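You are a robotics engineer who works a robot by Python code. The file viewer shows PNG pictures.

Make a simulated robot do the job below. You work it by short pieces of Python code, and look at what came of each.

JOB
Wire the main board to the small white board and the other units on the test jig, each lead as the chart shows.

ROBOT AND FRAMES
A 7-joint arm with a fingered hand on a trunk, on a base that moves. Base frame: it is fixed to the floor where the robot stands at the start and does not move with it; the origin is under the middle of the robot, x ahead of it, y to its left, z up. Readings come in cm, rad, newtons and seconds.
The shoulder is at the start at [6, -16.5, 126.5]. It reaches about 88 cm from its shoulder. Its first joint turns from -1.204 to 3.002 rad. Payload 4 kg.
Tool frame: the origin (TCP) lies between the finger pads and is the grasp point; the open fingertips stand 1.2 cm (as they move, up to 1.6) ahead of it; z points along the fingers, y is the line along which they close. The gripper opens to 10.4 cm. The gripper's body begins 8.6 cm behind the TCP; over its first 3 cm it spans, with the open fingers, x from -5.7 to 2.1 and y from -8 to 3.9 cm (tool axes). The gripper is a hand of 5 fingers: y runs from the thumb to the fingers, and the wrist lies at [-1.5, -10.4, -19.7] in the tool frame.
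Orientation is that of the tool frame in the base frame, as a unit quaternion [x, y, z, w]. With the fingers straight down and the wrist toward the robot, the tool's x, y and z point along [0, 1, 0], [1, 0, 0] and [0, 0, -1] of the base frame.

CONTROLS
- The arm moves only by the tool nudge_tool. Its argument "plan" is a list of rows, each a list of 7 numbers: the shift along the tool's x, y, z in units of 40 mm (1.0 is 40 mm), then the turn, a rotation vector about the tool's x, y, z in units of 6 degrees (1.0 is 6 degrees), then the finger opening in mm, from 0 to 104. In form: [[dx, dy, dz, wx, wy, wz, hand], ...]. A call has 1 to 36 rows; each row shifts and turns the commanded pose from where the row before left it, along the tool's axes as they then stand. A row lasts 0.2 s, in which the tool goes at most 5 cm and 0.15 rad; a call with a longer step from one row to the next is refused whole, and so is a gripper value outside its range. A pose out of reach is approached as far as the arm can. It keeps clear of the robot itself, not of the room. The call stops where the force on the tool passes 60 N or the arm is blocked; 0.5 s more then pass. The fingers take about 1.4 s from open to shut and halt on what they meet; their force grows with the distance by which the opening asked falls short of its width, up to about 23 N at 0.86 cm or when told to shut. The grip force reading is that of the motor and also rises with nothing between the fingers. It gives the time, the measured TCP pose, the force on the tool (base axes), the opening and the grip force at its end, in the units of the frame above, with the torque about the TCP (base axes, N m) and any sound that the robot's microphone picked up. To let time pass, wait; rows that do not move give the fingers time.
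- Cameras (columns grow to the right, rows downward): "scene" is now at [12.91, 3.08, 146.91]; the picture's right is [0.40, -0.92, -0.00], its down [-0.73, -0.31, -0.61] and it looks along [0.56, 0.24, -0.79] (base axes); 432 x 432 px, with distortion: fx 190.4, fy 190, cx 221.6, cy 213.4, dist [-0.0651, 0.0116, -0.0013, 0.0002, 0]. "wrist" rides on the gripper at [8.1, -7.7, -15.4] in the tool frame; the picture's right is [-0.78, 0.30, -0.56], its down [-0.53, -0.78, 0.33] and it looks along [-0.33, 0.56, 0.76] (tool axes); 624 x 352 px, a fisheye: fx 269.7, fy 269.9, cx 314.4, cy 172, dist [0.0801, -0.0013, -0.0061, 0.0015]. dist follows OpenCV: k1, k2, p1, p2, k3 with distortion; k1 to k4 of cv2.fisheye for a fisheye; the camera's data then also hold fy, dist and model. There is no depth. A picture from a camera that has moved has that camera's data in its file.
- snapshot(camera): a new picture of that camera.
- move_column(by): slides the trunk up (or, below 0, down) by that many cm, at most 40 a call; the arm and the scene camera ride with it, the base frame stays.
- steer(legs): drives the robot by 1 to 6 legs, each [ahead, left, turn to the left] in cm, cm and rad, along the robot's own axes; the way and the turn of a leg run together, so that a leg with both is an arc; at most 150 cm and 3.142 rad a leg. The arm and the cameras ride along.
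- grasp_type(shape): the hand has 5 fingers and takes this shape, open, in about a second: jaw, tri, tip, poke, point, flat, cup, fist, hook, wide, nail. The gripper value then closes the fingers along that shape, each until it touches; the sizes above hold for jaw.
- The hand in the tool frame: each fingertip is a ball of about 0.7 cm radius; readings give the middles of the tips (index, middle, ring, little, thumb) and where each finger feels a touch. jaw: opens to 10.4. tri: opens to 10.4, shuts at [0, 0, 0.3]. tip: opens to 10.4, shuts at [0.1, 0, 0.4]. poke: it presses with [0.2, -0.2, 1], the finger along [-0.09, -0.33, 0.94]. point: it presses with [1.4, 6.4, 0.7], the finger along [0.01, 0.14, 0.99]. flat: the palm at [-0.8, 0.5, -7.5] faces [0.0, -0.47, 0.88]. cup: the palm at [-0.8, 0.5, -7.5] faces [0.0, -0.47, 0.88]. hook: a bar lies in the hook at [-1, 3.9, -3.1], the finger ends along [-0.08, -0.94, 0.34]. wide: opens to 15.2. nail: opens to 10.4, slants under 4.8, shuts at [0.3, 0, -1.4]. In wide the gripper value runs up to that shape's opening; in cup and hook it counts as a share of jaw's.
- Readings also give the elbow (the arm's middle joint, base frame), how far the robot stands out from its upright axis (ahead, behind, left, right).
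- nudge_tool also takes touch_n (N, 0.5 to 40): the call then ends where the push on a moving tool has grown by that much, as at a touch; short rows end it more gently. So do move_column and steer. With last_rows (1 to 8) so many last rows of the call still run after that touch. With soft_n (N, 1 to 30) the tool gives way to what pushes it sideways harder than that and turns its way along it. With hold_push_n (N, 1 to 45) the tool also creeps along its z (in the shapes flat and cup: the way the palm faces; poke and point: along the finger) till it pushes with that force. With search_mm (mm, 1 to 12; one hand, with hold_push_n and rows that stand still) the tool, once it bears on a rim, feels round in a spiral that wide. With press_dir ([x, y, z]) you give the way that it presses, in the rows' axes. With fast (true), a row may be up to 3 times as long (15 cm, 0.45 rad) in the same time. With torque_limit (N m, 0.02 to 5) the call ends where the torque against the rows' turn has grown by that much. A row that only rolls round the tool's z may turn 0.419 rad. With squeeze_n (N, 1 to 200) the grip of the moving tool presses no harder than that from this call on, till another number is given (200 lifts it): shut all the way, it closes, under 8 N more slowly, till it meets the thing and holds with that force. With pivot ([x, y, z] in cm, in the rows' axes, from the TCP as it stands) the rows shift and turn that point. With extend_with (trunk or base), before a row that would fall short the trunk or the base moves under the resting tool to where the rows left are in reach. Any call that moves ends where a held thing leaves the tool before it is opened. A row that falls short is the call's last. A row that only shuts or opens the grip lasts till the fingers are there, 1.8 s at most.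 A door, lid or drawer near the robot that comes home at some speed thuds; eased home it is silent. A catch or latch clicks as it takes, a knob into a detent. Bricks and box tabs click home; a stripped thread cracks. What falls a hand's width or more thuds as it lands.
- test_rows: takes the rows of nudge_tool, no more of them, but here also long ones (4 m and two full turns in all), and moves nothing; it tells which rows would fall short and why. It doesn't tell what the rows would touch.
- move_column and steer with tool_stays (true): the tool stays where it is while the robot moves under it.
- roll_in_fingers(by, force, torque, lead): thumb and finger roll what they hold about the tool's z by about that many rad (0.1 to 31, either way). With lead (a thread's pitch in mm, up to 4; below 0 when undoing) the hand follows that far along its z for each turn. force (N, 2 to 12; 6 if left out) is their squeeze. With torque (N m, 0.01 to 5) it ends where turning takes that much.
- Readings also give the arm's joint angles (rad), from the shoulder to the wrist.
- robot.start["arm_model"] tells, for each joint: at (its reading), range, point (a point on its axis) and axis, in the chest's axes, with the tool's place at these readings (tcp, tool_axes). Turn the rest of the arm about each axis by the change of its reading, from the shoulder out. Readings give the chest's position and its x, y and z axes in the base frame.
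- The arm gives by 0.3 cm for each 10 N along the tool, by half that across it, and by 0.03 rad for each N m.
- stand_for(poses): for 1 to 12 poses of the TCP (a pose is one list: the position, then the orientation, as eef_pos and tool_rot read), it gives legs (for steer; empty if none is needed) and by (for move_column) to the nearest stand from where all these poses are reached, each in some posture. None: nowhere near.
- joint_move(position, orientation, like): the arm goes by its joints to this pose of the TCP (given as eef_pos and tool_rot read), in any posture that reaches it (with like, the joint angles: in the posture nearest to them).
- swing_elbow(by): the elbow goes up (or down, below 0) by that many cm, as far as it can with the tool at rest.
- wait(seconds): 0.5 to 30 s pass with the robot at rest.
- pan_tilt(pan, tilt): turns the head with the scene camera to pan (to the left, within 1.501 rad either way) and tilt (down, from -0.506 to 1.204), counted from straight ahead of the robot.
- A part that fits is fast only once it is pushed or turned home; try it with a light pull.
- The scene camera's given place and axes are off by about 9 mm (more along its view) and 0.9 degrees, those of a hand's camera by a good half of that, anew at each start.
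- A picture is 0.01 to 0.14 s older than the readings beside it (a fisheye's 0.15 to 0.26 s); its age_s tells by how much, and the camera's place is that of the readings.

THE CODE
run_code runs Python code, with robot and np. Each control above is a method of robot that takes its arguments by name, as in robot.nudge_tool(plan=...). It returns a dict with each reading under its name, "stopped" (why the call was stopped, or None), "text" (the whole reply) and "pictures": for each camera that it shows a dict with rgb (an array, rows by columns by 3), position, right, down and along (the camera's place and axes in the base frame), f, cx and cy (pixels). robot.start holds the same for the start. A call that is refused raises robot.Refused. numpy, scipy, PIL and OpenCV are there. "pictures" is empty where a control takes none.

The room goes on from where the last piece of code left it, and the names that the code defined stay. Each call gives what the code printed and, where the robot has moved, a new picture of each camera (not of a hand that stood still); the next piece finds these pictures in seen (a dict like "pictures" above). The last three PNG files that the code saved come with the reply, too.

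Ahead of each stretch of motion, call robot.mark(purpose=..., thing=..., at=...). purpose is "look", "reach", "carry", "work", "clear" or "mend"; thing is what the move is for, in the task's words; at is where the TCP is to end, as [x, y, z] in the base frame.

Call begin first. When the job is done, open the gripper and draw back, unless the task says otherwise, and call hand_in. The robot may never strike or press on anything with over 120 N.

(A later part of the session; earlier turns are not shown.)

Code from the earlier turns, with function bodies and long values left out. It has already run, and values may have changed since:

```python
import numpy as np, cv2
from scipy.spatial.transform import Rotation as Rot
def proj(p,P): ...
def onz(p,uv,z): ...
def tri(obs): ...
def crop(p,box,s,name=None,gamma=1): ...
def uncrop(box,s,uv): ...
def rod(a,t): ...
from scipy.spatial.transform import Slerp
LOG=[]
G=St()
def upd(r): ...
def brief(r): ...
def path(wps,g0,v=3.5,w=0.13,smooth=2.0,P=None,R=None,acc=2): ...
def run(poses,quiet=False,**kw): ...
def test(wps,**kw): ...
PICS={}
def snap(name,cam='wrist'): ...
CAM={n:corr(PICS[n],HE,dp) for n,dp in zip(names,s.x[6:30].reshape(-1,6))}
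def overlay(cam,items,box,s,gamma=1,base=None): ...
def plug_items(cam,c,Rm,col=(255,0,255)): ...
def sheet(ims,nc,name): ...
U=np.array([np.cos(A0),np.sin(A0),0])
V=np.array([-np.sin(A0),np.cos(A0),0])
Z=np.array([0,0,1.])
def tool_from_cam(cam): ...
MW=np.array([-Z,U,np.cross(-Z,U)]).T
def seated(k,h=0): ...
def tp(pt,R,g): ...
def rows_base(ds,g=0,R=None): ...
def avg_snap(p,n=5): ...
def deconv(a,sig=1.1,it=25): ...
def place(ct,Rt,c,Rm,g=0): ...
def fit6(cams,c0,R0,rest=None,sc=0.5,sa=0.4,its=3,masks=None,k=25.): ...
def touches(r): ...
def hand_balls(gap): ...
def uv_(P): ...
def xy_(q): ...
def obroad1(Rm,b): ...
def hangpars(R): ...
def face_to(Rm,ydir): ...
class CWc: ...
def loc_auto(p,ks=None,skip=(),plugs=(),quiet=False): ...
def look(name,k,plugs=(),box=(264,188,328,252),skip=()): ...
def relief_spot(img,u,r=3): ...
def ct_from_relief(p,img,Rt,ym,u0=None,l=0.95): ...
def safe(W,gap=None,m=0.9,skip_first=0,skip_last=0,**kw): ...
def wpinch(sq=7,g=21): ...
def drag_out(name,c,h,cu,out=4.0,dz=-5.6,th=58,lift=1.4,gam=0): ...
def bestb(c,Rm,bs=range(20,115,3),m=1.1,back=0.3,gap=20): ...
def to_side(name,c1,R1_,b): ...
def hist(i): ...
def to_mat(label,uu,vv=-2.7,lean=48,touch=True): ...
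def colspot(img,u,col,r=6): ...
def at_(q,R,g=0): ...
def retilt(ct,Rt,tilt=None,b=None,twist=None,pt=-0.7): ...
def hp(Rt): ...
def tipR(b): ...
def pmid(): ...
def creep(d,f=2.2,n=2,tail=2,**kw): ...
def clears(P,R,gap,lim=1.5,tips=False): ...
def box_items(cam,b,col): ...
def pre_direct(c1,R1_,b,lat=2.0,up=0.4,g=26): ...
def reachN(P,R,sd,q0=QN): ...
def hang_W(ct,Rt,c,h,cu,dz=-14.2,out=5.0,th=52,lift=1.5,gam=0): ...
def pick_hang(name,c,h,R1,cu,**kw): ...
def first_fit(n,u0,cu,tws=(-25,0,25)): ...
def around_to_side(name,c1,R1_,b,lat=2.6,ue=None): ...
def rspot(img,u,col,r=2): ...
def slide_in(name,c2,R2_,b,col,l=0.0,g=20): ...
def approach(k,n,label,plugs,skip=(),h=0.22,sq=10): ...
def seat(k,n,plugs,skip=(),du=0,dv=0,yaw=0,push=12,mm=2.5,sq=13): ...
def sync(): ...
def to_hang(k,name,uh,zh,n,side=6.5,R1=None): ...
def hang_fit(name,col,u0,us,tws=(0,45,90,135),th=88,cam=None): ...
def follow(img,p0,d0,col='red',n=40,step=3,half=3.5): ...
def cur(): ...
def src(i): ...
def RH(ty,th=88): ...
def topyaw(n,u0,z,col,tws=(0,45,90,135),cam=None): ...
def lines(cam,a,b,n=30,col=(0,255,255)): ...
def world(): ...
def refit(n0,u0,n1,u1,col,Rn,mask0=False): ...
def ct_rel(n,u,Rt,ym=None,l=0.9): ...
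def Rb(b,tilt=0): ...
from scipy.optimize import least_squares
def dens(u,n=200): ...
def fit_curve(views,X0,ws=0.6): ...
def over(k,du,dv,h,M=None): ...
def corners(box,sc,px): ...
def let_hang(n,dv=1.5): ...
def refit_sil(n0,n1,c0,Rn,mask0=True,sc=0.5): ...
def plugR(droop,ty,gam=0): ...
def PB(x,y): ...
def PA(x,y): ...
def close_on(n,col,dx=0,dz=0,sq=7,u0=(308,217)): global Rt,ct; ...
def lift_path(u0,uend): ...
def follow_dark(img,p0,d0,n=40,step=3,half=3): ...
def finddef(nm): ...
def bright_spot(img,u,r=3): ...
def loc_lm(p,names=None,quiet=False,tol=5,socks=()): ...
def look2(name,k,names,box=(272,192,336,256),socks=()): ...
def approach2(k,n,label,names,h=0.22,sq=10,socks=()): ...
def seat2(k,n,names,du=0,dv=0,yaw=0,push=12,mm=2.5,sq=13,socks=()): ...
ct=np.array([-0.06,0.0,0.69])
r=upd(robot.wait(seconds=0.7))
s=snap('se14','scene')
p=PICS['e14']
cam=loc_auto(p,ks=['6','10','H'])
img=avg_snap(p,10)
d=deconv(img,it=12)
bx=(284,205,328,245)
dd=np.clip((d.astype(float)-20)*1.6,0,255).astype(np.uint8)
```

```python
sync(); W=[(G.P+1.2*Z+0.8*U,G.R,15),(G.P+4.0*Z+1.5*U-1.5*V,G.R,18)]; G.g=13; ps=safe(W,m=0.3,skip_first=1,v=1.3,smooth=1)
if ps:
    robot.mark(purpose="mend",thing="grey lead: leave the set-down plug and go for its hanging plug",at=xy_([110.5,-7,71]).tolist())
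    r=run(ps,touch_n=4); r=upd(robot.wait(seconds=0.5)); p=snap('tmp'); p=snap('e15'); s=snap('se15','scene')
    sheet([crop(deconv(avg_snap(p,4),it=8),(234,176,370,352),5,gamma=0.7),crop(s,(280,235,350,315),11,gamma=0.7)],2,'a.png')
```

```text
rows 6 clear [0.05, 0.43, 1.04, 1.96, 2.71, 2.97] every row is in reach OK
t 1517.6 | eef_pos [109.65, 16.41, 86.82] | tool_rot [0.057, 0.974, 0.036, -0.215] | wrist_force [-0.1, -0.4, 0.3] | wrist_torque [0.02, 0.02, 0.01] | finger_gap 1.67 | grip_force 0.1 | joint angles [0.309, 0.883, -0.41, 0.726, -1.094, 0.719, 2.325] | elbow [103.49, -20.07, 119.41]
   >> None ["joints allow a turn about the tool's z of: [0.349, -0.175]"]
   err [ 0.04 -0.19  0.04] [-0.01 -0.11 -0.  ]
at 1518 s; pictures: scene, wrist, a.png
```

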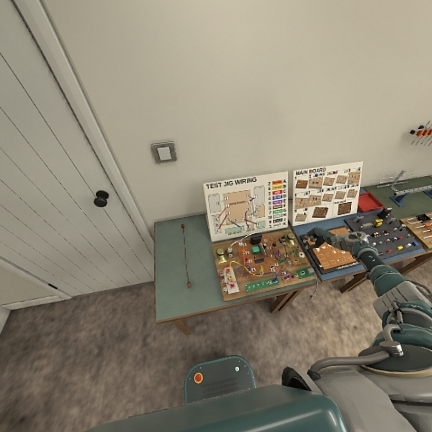

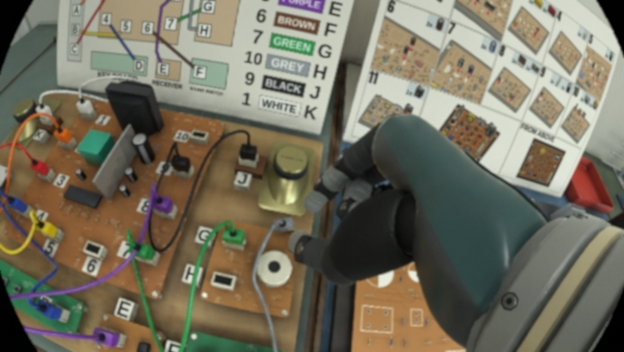

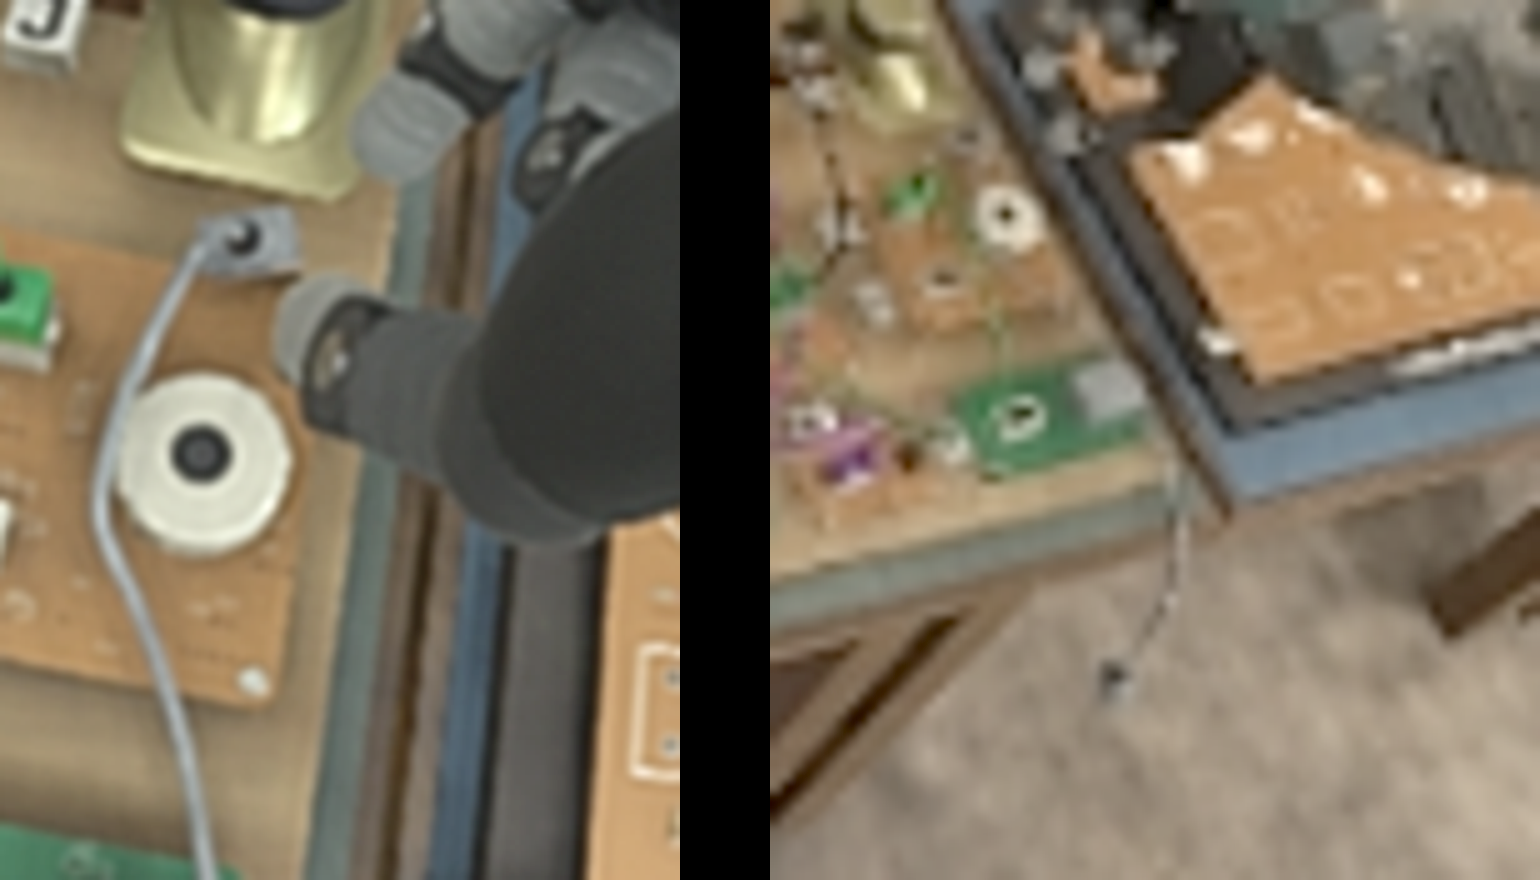

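```python
p=PICS['e15']; cam=loc_auto(p,ks=['6','10','H']); img=avg_snap(p,10); cam['rgb']=img.astype(np.uint8); CAM['e15']=cam; G.P,G.R=tool_from_cam(cam)
d5=np.clip((deconv(img,it=12).astype(float)-20)*1.5,0,255).astype(np.uint8); bx5=(264,206,304,242); crop(d5,bx5,20,'b.png')
X,e=tri([(CAM['e14'],(304.3,224.8)),(cam,(282.0,223.0))]); print(uv_(X),e)
ims=[]; res=[]
for tl in (0,15):
  for sd in (-10,10):
    R0_=Rot.from_rotvec(np.radians(20)*Z).as_matrix()@rod(U,np.radians(tl))@rod(V,np.radians(sd))@MW
    c_,R_,e=fit6([cam],X+0.9*R0_[:,0],R0_,sc=0.15,sa=0.2); res.append((e,c_,R_)); print(tl,sd,uv_(c_),uv_(R_[:,0]),hangpars(R_),round(e,2)); ims.append(overlay(cam,plug_items(cam,c_,R_),bx5,10,1,base=d5))
sheet(ims,4,'a.png')
```

```text
loc d [ 0.14  0.02 -0.09] {'6': 0.1, '10': 0.1, 'H': 0.1}
[108.67  12.58  82.44] [array([-0. ,  0.1]), array([ 0. , -0.1])]
0 -10 [108.78  12.51  81.59] [ 0.19  0.05 -0.98] droop 79 gam -104 t-yaw 15 t_z 0.01 6.9
0 10 [108.71  12.4   81.64] [ 0.01 -0.07 -1.  ] droop 86 gam -11 t-yaw 12 t_z 0.07 7.87
15 -10 [108.83  12.56  81.55] [ 0.21  0.07 -0.98] droop 77 gam -107 t-yaw 10 t_z -0.03 5.99
15 10 [108.69  12.45  81.56] [-0.01 -0.05 -1.  ] droop 87 gam 14 t-yaw 12 t_z 0.05 7.99
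at 1518 s; pictures: b.png, a.png
```

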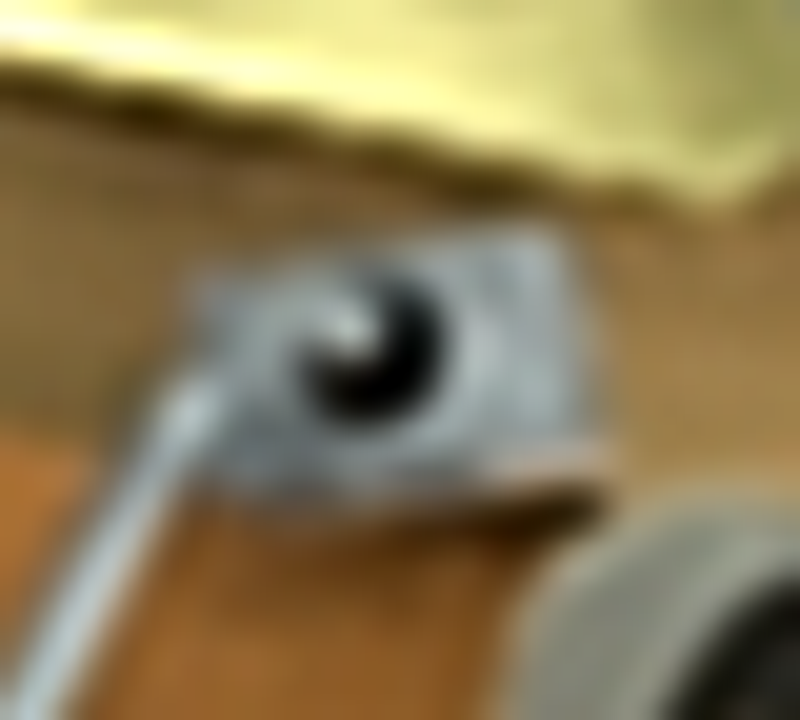

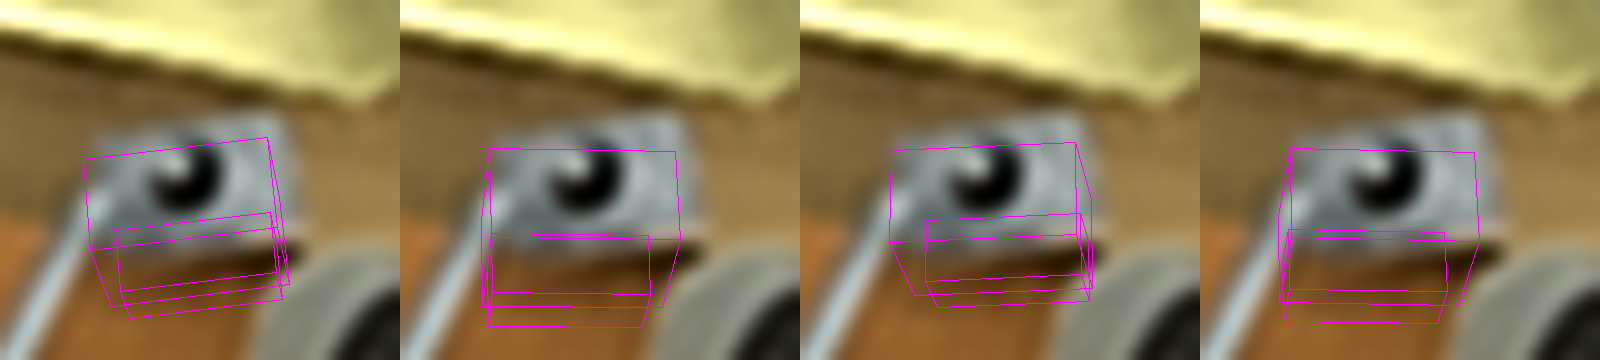

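```python
cA,cB=CAM['e14'],CAM['e15']
def PB(x,y): return uncrop(bx5,20,[(x,y)])[0]
def PA(x,y): return uncrop((284,205,328,245),20,[(x,y)])[0]
R0_=Rot.from_rotvec(np.radians(20)*Z).as_matrix()@rod(U,np.radians(18))@MW; sw=np.sign(R0_[:,1]@U); st=np.sign(R0_[:,2]@V); c0=X+0.9*R0_[:,0]
obs=[(cB,(-.68,-sw*.795,st*.42),PB(200,280)),(cB,(-.68,sw*.795,st*.42),PB(558,228)),(cB,(-.68,sw*.795,-st*.42),PB(585,432)),(cB,(.68,sw*.795,-st*.42),PB(605,478)),(cB,(.68,-sw*.795,-st*.42),PB(262,524)),(cB,(-.9,0,0),PB(374,345)),(cB,(-1.25,0,0),PB(350,325)),
     (cA,(-.68,-sw*.795,st*.42),PA(175,325)),(cA,(-.68,sw*.795,st*.42),PA(635,252)),(cA,(.68,sw*.795,-st*.42),PA(675,565)),(cA,(-.9,0,0),PA(410,405))]
def res_(x):
    R_=Rot.from_rotvec(x[3:]).as_matrix()@R0_; return np.concatenate([proj(cm,c0+x[:3]+R_@np.array(q))[0]-u for cm,q,u in obs])
o=least_squares(res_,np.zeros(6)); c2=c0+o.x[:3]; R2_=Rot.from_rotvec(o.x[3:]).as_matrix()@R0_; print(uv_(c2),uv_(R2_[:,0]),hangpars(R2_),np.abs(o.fun).max(),uv_(c2+1.39*R2_[:,0]))
sheet([overlay(cB,plug_items(cB,c2,R2_),bx5,12,1,base=d5),overlay(cA,plug_items(cA,c2,R2_),(284,205,324,241),12,1,base=dd)],2,'a.png')
Rf=face_to(R2_,V); sync()
for dy in (0,6):
  for b in (18,24):
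    Rg=obroad1(rod(Rf[:,0],np.radians(-dy))@Rf,b); w=tp(c2-0.2*Rf[:,0],Rg,18); print(dy,b,hp(Rg.inv().as_matrix()@Rf),clears(*w,lim=1.2),test([w])[:230])
```

```text
[108.85  12.84  81.56] [ 0.2   0.25 -0.95] droop 72 gam -141 t-yaw 17 t_z -0.18 0.6596627972357396 [109.12  13.19  80.24]
0 18 b 18.0 tilt 0.0 twist -0.0 {'cyl': (-0.57, [0.0, -2.7, -1.2])} every row is in reach
fingertips at the last pose, as now bent (base frame): [[107.5, 19.5, 82.0], [109.6, 17.3, 86.6], [111.3, 17.4, 87.3], [112.6, 17.6, 87.8], [108.7, 16.6, 81.5]]
0 24 b 24.0 tilt 0.0 twist -0.0 {'cyl': (-0.59, [0.0, -2.7, -1.2]), 'neigh': (1.11, [0.0, -2.9, -1.6])} would fall short: row 1 (row 1: the arm is stretched; short by 0.9 cm and 0.087 rad; the last pose is in reach with the trunk moved by -10.0 cm; with extend_with the robot looks for a place from which the rows are in reach)
finger
6 18 b 18.0 tilt 0.0 twist -6.0 {'cyl': (-0.49, [0.0, -2.7, -1.2]), 'neigh': (1.16, [0.0, -2.9, -1.6])} every row is in reach
fingertips at the last pose, as now bent (base frame): [[107.4, 19.4, 81.9], [109.6, 17.5, 86.6], [111.2, 17.8, 87.4], [112.4, 18.2, 88.0], [108.8, 16.6, 81.5]]
6 24 b 24.0 tilt 0.0 twist -6.0 {'cyl': (-0.5, [0.0, -2.7, -1.2]), 'neigh': (1.03, [0.0, -2.9, -1.6])} would fall short: row 1 (row 1: the arm is stretched; short by 1.7 cm and 0.209 rad; the last pose is in reach with the trunk moved by -15.0 cm; with extend_with the robot looks for a place from which the rows are in reach)
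finger
at 1518 s; pictures: scene, wrist, a.png
```

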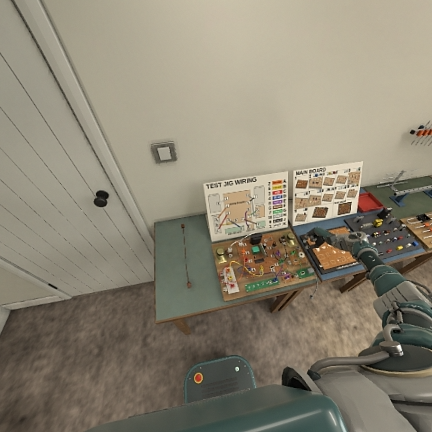

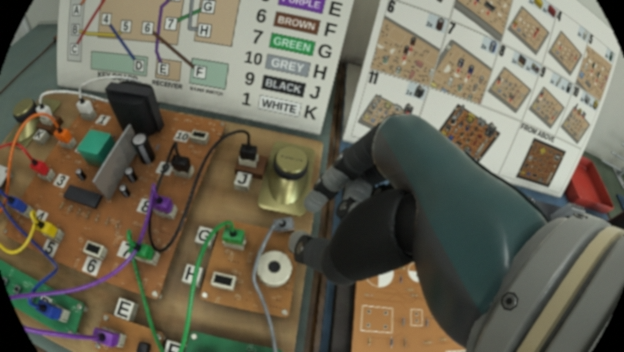

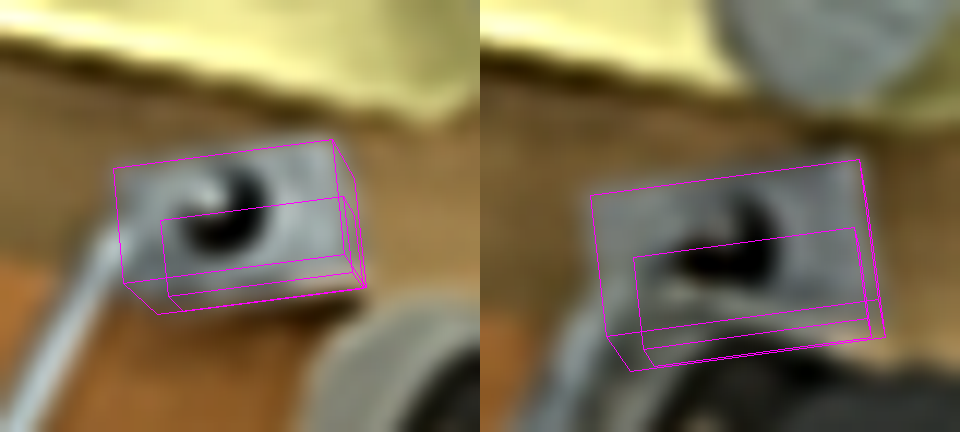

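```python
def cylclear(P,R,gap):
    B=hand_balls(gap); q=uv_(P+R.apply(B[:,:3])); dr=np.hypot(q[:,0]-108.65,q[:,1]-8.85)-1.4; dz=q[:,2]-82.4
    d=np.hypot(np.maximum(dr,0),np.maximum(dz,0))+np.minimum(np.maximum(dr,dz),0)-B[:,3]; return round(float(d.min()),2),B[d.argmin(),:3].round(1).tolist()
opts={}
for tl in (0,-5,-10):
  for b in (19,23):
    Q=rod(Rf[:,0],np.radians(-3))@Rf; wv_=Q[:,1]*np.sign(Q[:,1]@U); Q=rod(wv_,np.radians(tl))@Q
    Rg=obroad1(Q,b); w=tp(c2-0.25*Rf[:,0],Rg,16); opts[tl,b]=w
    print(tl,b,hp(Rg.inv().as_matrix()@Rf),'y',uv_(Rg.apply([0,1.,0])),cylclear(*w),{k_:v[0] for k_,v in clears(*w,lim=1.2).items()},test([w]).split('\n')[0][:170])
```

```text
0 19 b 19.0 tilt 0.0 twist -3.0 y [-0.34  0.93  0.17] (-0.29, [0.0, -2.3, -0.8]) {'cyl': -0.47} every row is in reach
0 23 b 23.0 tilt 0.0 twist -3.0 y [-0.34  0.93  0.17] (-0.22, [0.0, -2.3, -0.8]) {'cyl': -0.48, 'neigh': 1.17} would fall short: row 1 (row 1: joint 4 at its end (1 is at the shoulder); short by 0.9 cm and 0.105 rad; the last pose is in reach with the trunk moved by -10.0 cm; with
-5 19 b 19.0 tilt 5.0 twist -3.0 y [-0.32  0.94  0.09] (-0.19, [0.0, -2.3, -0.8]) {'cyl': -0.24} every row is in reach
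-5 23 b 23.0 tilt 5.0 twist -3.0 y [-0.32  0.94  0.09] (-0.14, [0.0, -2.3, -0.8]) {'cyl': -0.25, 'spk2': 1.18} would fall short: row 1 (row 1: the arm is stretched; short by 0.4 cm and 0.035 rad; the last pose is in reach with the trunk moved by -10.0 cm; with extend_with the robo
-10 19 b 19.0 tilt 10.0 twist -3.0 y [-0.3   0.95  0.  ] (-0.1, [0.0, -2.1, -0.4]) {'cyl': -0.02, 'spk2': 0.94} every row is in reach
-10 23 b 23.0 tilt 10.0 twist -3.0 y [-0.3   0.95  0.  ] (-0.06, [0.0, -2.1, -0.4]) {'cyl': -0.04, 'spk2': 0.92} every row is in reach
at 1518 s; pictures: scene, wrist
```

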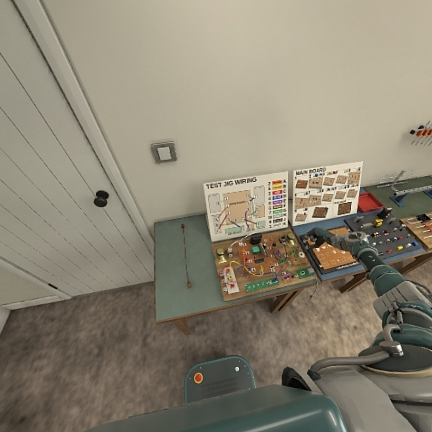

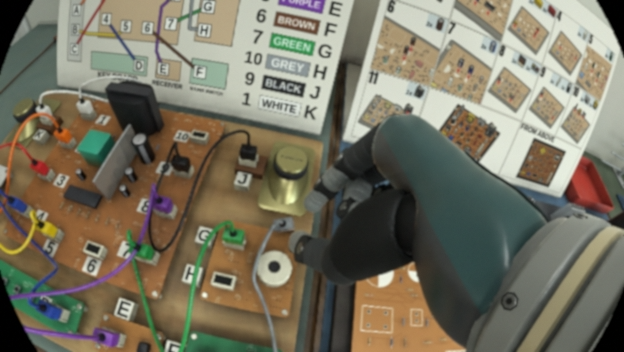

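```python
Q=rod(Rf[:,0],np.radians(-3))@Rf; wv_=Q[:,1]*np.sign(Q[:,1]@U); Q=rod(wv_,np.radians(-10))@Q; Rg=obroad1(Q,21); tgt=c2-0.25*Rf[:,0]
G.P,G.R=tool_from_cam(CAM['e15']); G.g=18; W=[tp(tgt+2.6*Z+0.3*U,Rg,17),tp(tgt+1.5*Z,Rg,15)]; ps=safe(W,m=0.7,v=1.2,smooth=1); print(test(W+[tp(tgt,Rg,15)]).split('\n')[0])
if ps:
    robot.mark(purpose="mend",thing="grey lead, regrip the standing plug by its broad faces",at=tp(tgt,Rg,0)[0].tolist())
    r=run(ps,touch_n=3); p=snap('tmp'); p=snap('e16'); cam=loc_auto(p,ks=['6','10','H']); img=avg_snap(p,6); cam['rgb']=img.astype(np.uint8); CAM['e16']=cam; G.P,G.R=tool_from_cam(cam)
    tps=np.array([G.P+G.R.apply(t_) for t_ in np.array(r['fingertips'])[[0,4]]]); print(uv_(tps),uv_(tgt))
    d6=np.clip((deconv(img,it=12).astype(float)-20)*1.5,0,255).astype(np.uint8)
    sheet([overlay(cam,plug_items(cam,c2,R2_),(270,190,340,260),9,1,base=d6),crop(d6,(270,190,340,260),9)],2,'a.png')
```

```text
rows 8 clear [2.87, 2.55, 2.15, 1.76, 1.43, 1.06, 0.54, 0.37] every row is in reach NOT RUN
every row is in reach
at 1518 s; pictures: scene, wrist
```

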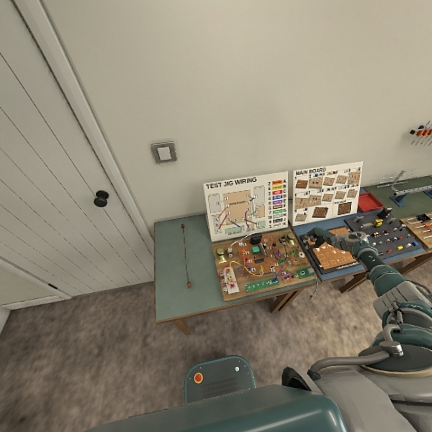

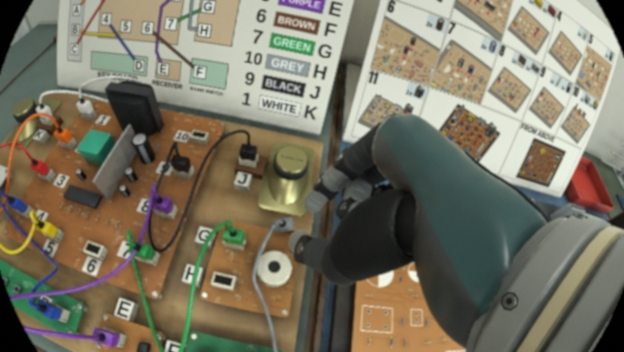

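```python
ps=safe(W,m=0.3,v=1.2,smooth=1); print([cylclear(*w)[0] for w in ps])
if ps:
    robot.mark(purpose="mend",thing="grey lead, regrip the standing plug by its broad faces",at=tp(tgt,Rg,0)[0].tolist())
    r=run(ps,touch_n=3); p=snap('tmp'); p=snap('e16'); cam=loc_auto(p,ks=['6','10','H']); img=avg_snap(p,6); cam['rgb']=img.astype(np.uint8); CAM['e16']=cam; G.P,G.R=tool_from_cam(cam)
    tps=np.array([G.P+G.R.apply(t_) for t_ in np.array(r['fingertips'])[[0,4]]]); print(uv_(tps),uv_(tgt))
    d6=np.clip((deconv(img,it=12).astype(float)-20)*1.5,0,255).astype(np.uint8)
    sheet([overlay(cam,plug_items(cam,c2,R2_),(270,190,340,260),9,1,base=d6),crop(d6,(270,190,340,260),9)],2,'a.png')
```

```text
rows 8 clear [2.87, 2.55, 2.15, 1.76, 1.43, 1.06, 0.54, 0.37] every row is in reach OK
[2.97, 2.67, 2.28, 1.93, 1.65, 1.3, 0.78, 0.61]
t 1520.3 | eef_pos [107.93, 18.14, 83.69] | tool_rot [-0.175, 0.983, -0.007, -0.051] | wrist_force [1.2, -0.4, 0.3] | wrist_torque [-0.01, 0.03, -0.01] | finger_gap 1.61 | grip_force 0.0 | joint angles [0.52, 0.785, -0.565, 0.562, -1.295, 0.803, 1.908] | elbow [100.58, -15.13, 119.17]
   >> None ["joints allow a turn about the tool's z of: [0.349, 0.0]"]
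   err [-0.18  0.18 -0.  ] [-0.11  0.34  0.06]
loc d [0.22 0.14 0.07] {'6': 0.1, '10': 0.1, 'H': 0.1}
[[108.41  14.37  83.3 ]
 [109.33  11.49  83.46]] [108.8   12.78  81.8 ]
at 1520 s; pictures: scene, wrist, a.png
```

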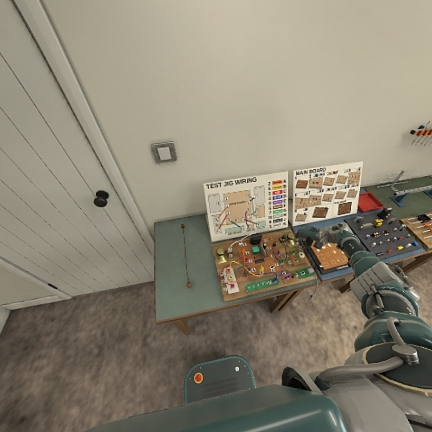

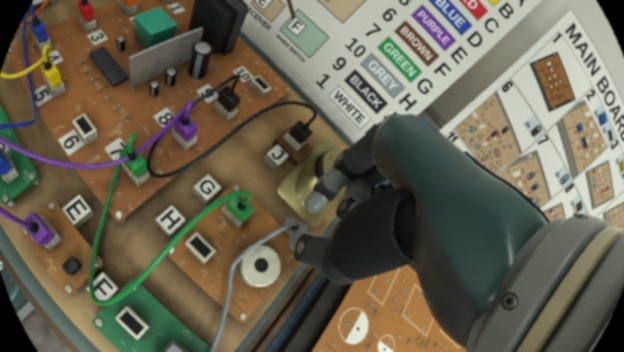

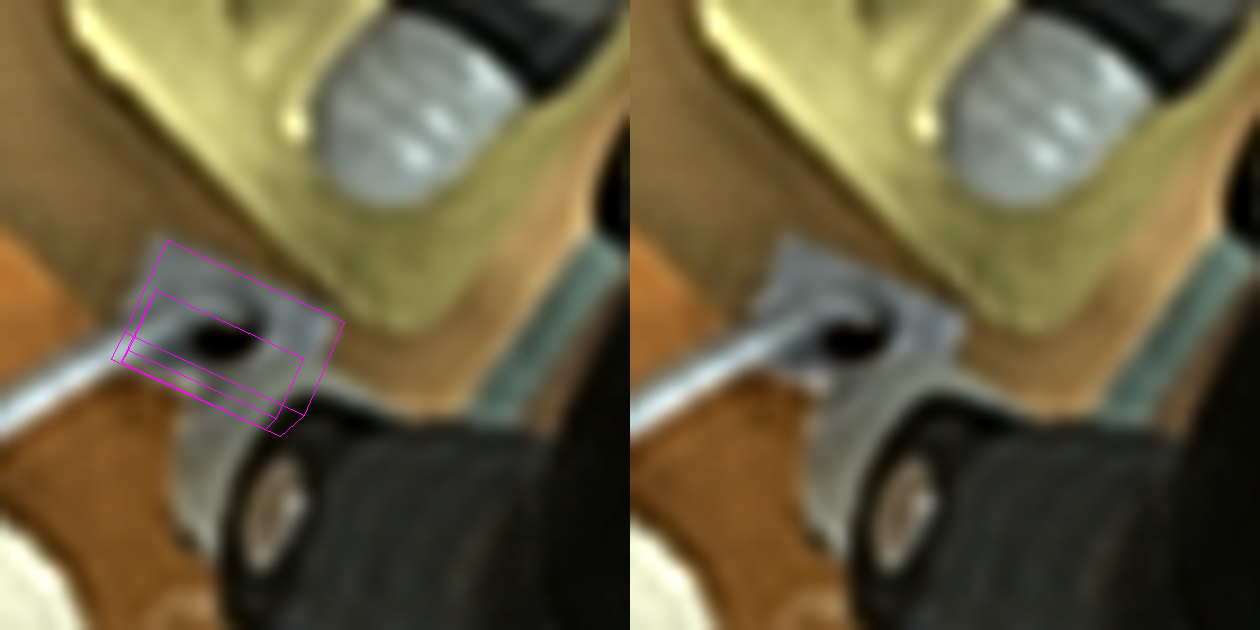

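```python
dlt=tgt-tps.mean(0)-0.03*U+0.03*V; print(uv_(dlt)); sync()
r=run(path([(G.P+dlt*np.array([1,1,0.35]),G.R,15),(G.P+dlt,G.R,15)],15,v=0.45,smooth=0.5,acc=1),touch_n=2); print(touches(r))
p=snap('tmp'); p=snap('e17'); cam=loc_auto(p,ks=['6','10','H','F']); img=avg_snap(p,6); cam['rgb']=img.astype(np.uint8); CAM['e17']=cam; G.P,G.R=tool_from_cam(cam)
tps=np.array([G.P+G.R.apply(t_) for t_ in np.array(r['fingertips'])[[0,4]]]); print(uv_(tps),uv_(tgt),'pin in plug',Rf.T@(tps.mean(0)-c2))
d6=np.clip((deconv(img,it=12).astype(float)-20)*1.5,0,255).astype(np.uint8)
sheet([overlay(cam,plug_items(cam,c2,R2_),(270,190,340,260),9,1,base=d6),crop(d6,(270,190,340,260),9)],2,'a.png')
```

```text
[-0.1  -0.12 -1.58]
t 1521.8 | eef_pos [107.94, 18.08, 82.05] | tool_rot [-0.175, 0.983, -0.007, -0.05] | wrist_force [0.6, 0.4, 0.2] | wrist_torque [-0.01, 0.0, 0.02] | finger_gap 1.61 | grip_force 0.1 | joint angles [0.565, 0.728, -0.55, 0.422, -1.276, 0.82, 1.799] | elbow [99.15, -13.52, 118.78]
   >> None ["joints allow a turn about the tool's z of: [0.349, 0.0]"]
   err [ 0.1   0.06 -0.06] [ 0.02 -0.11  0.  ]
[None, None, None, None, None]
loc d [0.1  0.08 0.13] {'6': 0.2, '10': 0.1, 'H': 0.1, 'F': 0.1}
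[[108.29  14.29  81.65]
 [109.22  11.4   81.81]] [108.8   12.78  81.8 ] pin in plug [-0.18 -0.04 -0.06]
at 1522 s; pictures: scene, wrist, a.png
```

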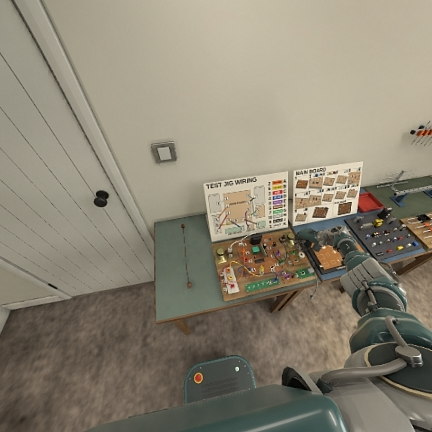

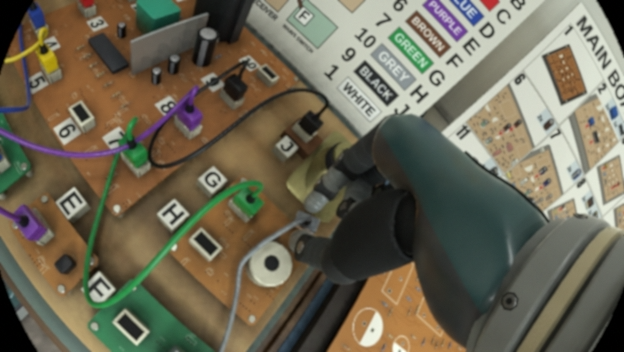

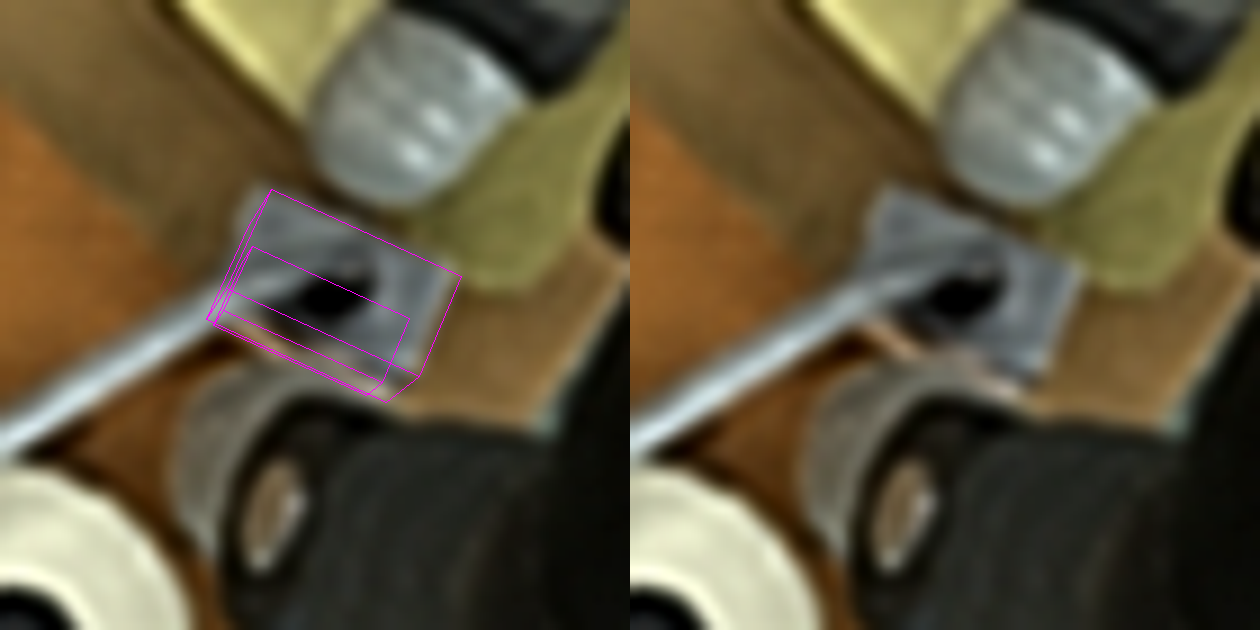

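```python
Rt=Rb(22); close_on('e18','grey',dx=0.05,dz=0.0,sq=7)
```

```text
t 1524.0 | eef_pos [107.87, 18.03, 82.12] | tool_rot [-0.175, 0.983, -0.007, -0.05] | wrist_force [-1.0, 2.6, 1.1] | wrist_torque [0.05, 0.0, 0.03] | finger_gap 0.49 | grip_force 7.2 | joint angles [0.553, 0.733, -0.552, 0.443, -1.276, 0.813, 1.812] | elbow [99.56, -13.88, 118.79]
   >> None ['touch: [[0.06, 0.52, 0.53], -, -, -, [-0.03, -0.54, 0.34]]', "joints allow a turn about the tool's z of: [0.349, 0.0]"]
[[0.16, 0.92, 0.47], [-0.84, -0.28, -5.82], [-2.53, -0.57, -6.44], [-3.78, -0.58, -6.92], [-0.06, -1.02, 0.32]]
[307.97 222.03] ct [-0.48 -0.05  1.23] pin in plug [-0.97 -0.18 -0.  ] b 22.0 tilt -3.4 twist 7.8
at 1524 s; pictures: scene, wrist, a.png
```

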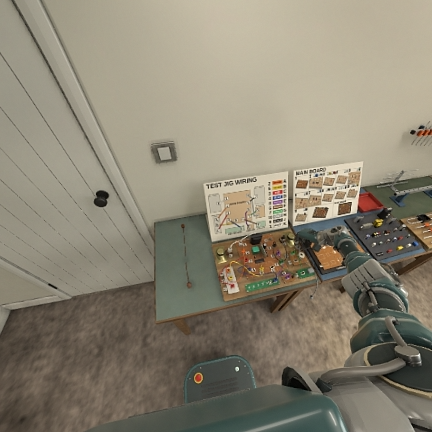

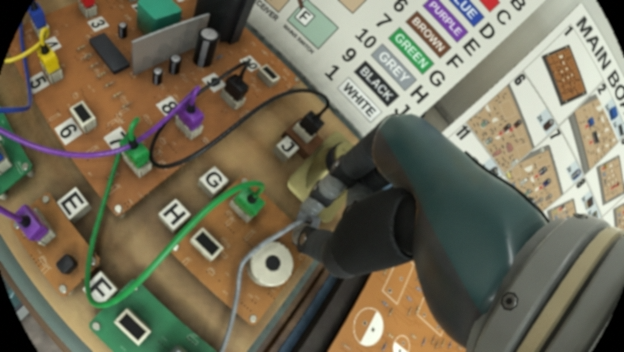

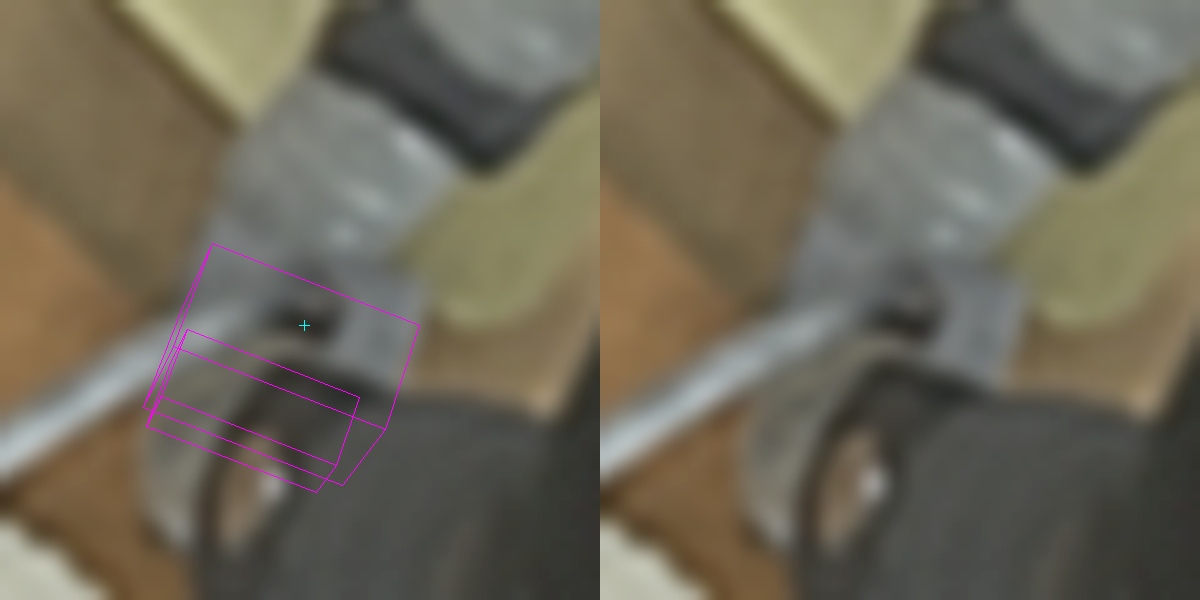

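```python
sync(); Rt=retilt(ct,Rb(22),tilt=0,twist=4)[1]; ct=np.array([-0.1,0,0.7]); k='H'; hv=place(ct,Rt,seated(k,0.71+0.7),MW); RA=hv[1]; sl=Slerp([0,1],Rot.concatenate([G.R,RA]))
W=[(G.P+1.2*Z+0.15*V,G.R,0),at_([108.7,12.3,85],sl(0.3)),at_([108.0,8.5,85.3],RA),at_([106.8,7.1,85.0],RA)]
ps=safe(W,gap=7,m=0.3,skip_first=2,v=1.3,smooth=1.2)
if ps:
    robot.mark(purpose="carry",thing="grey lead, near plug, to socket H",at=place(ct,Rt,seated(k,1.4),MW)[0].tolist())
    r=run(ps); print(r['fingertips']); p=snap('tmp'); p=snap('e19'); img=avg_snap(p,10); d6=np.clip((deconv(img,it=12).astype(float)-20)*1.6,0,255).astype(np.uint8); crop(d6,(280,192,336,248),16,'a.png')
```

```text
rows 10 clear [0.17, 0.59, 1.05, 1.73, 2.0, 2.1, 2.19, 2.15, 2.15, 2.14] every row is in reach OK
t 1527.0 | eef_pos [106.34, 12.09, 85.78] | tool_rot [0.012, 0.981, 0.005, -0.192] | wrist_force [0.3, 0.3, 0.1] | wrist_torque [0.0, 0.0, -0.02] | finger_gap 0.35 | grip_force 7.4 | joint angles [0.115, 0.96, -0.412, 0.988, -1.136, 0.634, 2.402] | elbow [105.11, -24.53, 120.27]
   >> None ['touch: [[0.12, 0.33, 0.43], -, -, -, [0.09, -0.57, 0.31]]', "joints allow a turn about the tool's z of: [0.175, -0.524]"]
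   err [-0.18 -0.02  0.09] [ 0.3   0.14 -0.15]
[[0.16, 0.92, 0.47], [-0.77, -0.22, -5.88], [-2.47, -0.44, -6.6], [-3.67, -0.46, -7.06], [0.09, -1.12, 0.31]]
at 1527 s; pictures: scene, wrist, a.png
```

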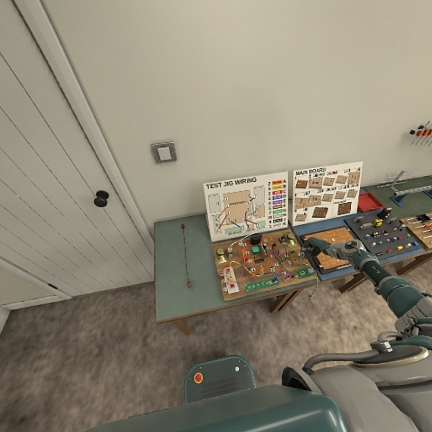

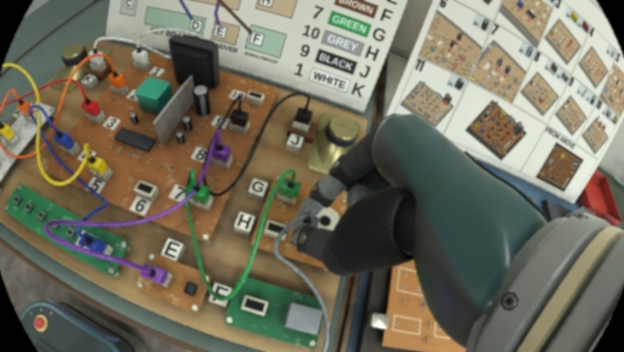

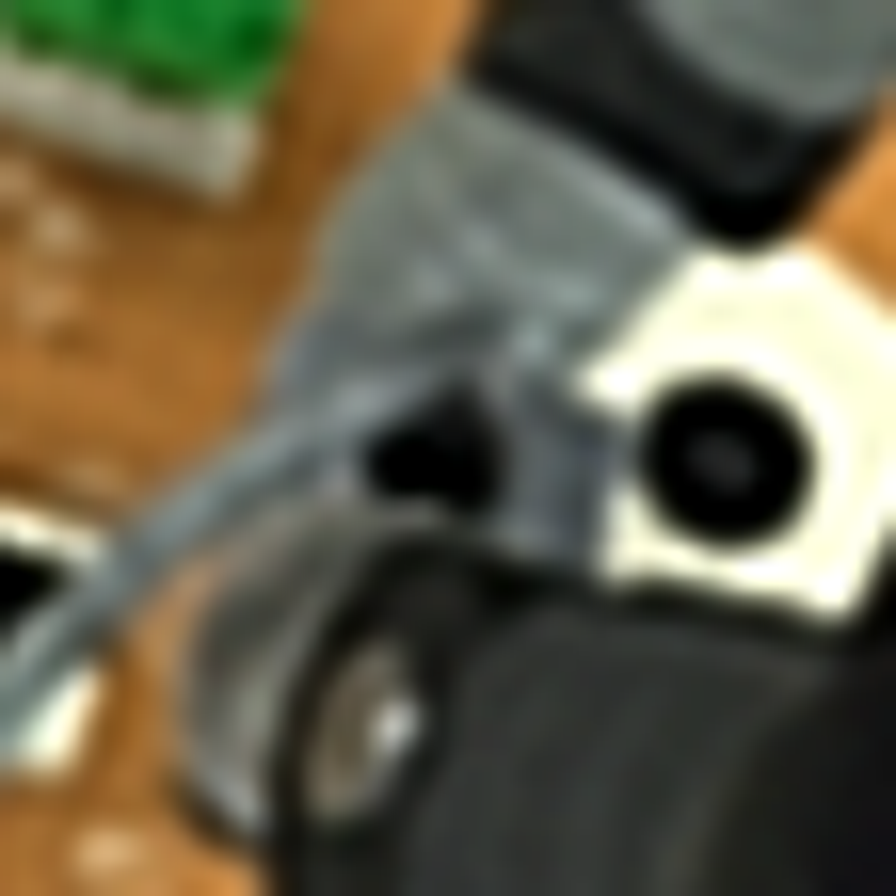

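```python
T=[];Tp=[]
for i in range(16):
    r=robot.wait(seconds=0.5); t_=touches(r); T.append([t_[0],t_[4]]); Tp.append([r['fingertips'][0],r['fingertips'][4]])
upd(r); T=np.array(T,float); Tp=np.array(Tp,float); print(T.mean(0),T.std(0),Tp.mean(0),Tp.std(0))
# same difference in earlier good broad grips
D=[];C=[]
for r_ in LOG:
    t_=touches(r_)
    if t_[0] and t_[4] and 0.75<t_[0][1]-t_[4][1]<1.15 and r_['grip_force']>5 and abs(t_[0][0]-t_[4][0])<0.3: D.append(np.subtract(t_[0],t_[4])); C.append([r_['fingertips'][0],r_['fingertips'][4]])
D=np.array(D[-45:]); C=np.array(C[-45:]); print(len(D),D.mean(0),D.std(0),C.mean(0),C.std(0))
for tl in (0,6,12): print(tl,ct_rel('e19',(306.7,219.6),retilt(ct,Rb(22),tilt=tl,twist=4)[1],ym=T[:,:,1].mean()))
```

```text
[[ 0.12  0.4   0.51]
 [ 0.1  -0.52  0.26]] [[0.05 0.04 0.04]
 [0.06 0.06 0.06]] [[ 0.14  0.91  0.43]
 [ 0.11 -1.12  0.32]] [[0.02 0.01 0.04]
 [0.03 0.04 0.01]]
45 [0.07 0.93 0.08] [0.09 0.07 0.08] [[ 0.13  0.84  0.42]
 [ 0.04 -1.02  0.27]] [[0.06 0.12 0.07]
 [0.09 0.13 0.05]]
0 (array([-0.2 , -0.06,  0.98]), array([-0.67, -0.08,  0.03]))
6 (array([-0.1 , -0.06,  0.78]), array([-0.45, -0.06, -0.01]))
12 (array([-0.  , -0.06,  0.58]), array([-0.22, -0.05, -0.01]))
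at 1535 s; pictures: scene, wrist
```

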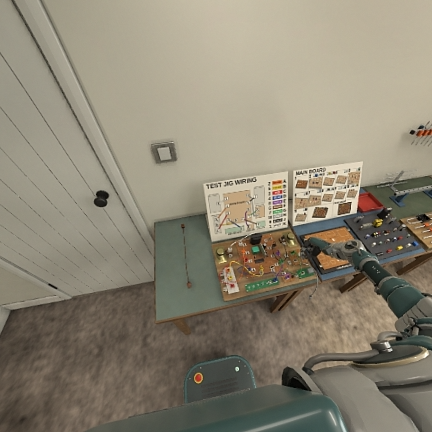

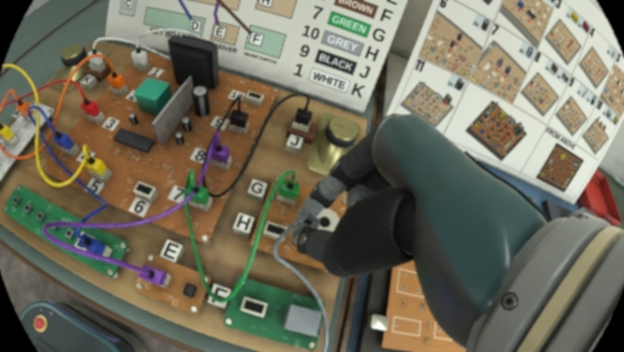

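```python
def touch_pose(n=10):
    T=[];Tp=[]
    for i in range(n):
        r=robot.wait(seconds=0.5); t_=touches(r)
        if t_[0] and t_[4]: T.append([t_[0],t_[4]]); Tp.append([r['fingertips'][0],r['fingertips'][4]])
    upd(r); T=np.mean(T,0); Tp=np.mean(Tp,0); nn=(Tp[0]-Tp[1])-(T[0]-T[1]); return dict(tilt=np.degrees(np.arctan2(-nn[2],nn[1])).round(1),twist=np.degrees(np.arctan2(nn[0],nn[1])).round(1),ym=T[:,1].mean().round(2),d=(T[0]-T[1]).round(2),dC=(Tp[0]-Tp[1]).round(2))
Rt=retilt(ct,Rb(22),tilt=6.5,twist=3)[1]; ct=ct_rel('e19',(306.7,219.6),Rt,ym=-0.05)[0]; print(ct,hp(Rt)); sync()
hv=place(ct,Rt,seated(k,0.71+0.65),MW); RA=hv[1]; print(clears(*place(ct,Rt,seated(k,-0.3),MW),lim=1.5))
W=[at_([105.6,7.1,84.0],RA),hv]; ps=safe(W,gap=7,v=1.0,acc=2,m=0.7,smooth=1); t=test(W+[place(ct,Rt,seated(k,-0.4),MW)]); print(t[:100])
if ps and t.startswith('every'):
    r=run(ps,touch_n=4); print(r['fingertips']); p=snap('tmp'); p=look('e20',k,plugs=[],box=(264,184,344,264))
```

```text
[-0.11 -0.05  0.79] b 22.0 tilt 6.5 twist 3.0
{'cyl': (0.94, [-2.7, 2.4, -3.6]), 'SG': (0.24, [0.3, 1.9, -1.6])}
rows 5 clear [2.15, 1.82, 1.37, 1.07, 0.97] every row is in reach OK
every row is in reach
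fingertips at the last pose, as now bent (base frame): [[104.5, 13.0, 81.6], [
t 1536.9 | eef_pos [104.63, 12.03, 83.78] | tool_rot [0.015, 0.98, -0.055, -0.191] | wrist_force [-0.7, -0.2, 1.3] | wrist_torque [0.01, 0.02, 0.05] | finger_gap 0.54 | grip_force 6.7 | joint angles [0.234, 0.937, -0.552, 0.934, -1.251, 0.677, 2.546] | elbow [104.13, -21.93, 120.15]
   >> None ['touch: [[0.06, 0.43, 0.45], -, -, -, [0.11, -0.59, 0.23]]', "joints allow a turn about the tool's z of: [0.175, -0.524]"]
   err [-0.   -0.17 -0.18] [-0.02  0.03 -0.16]
[[0.1, 0.86, 0.46], [-0.77, -0.22, -5.88], [-2.47, -0.44, -6.6], [-3.67, -0.46, -7.06], [0.07, -1.16, 0.3]]
loc d [0.25 0.07 0.1 ] {'6': 0.0, '10': 0.0, 'F': 0.0}
nose [ 0.25 -0.16  0.5 ] pinch over socket [ 0.23 -0.13  2.38]
at 1537 s; pictures: scene, wrist, a.png
```

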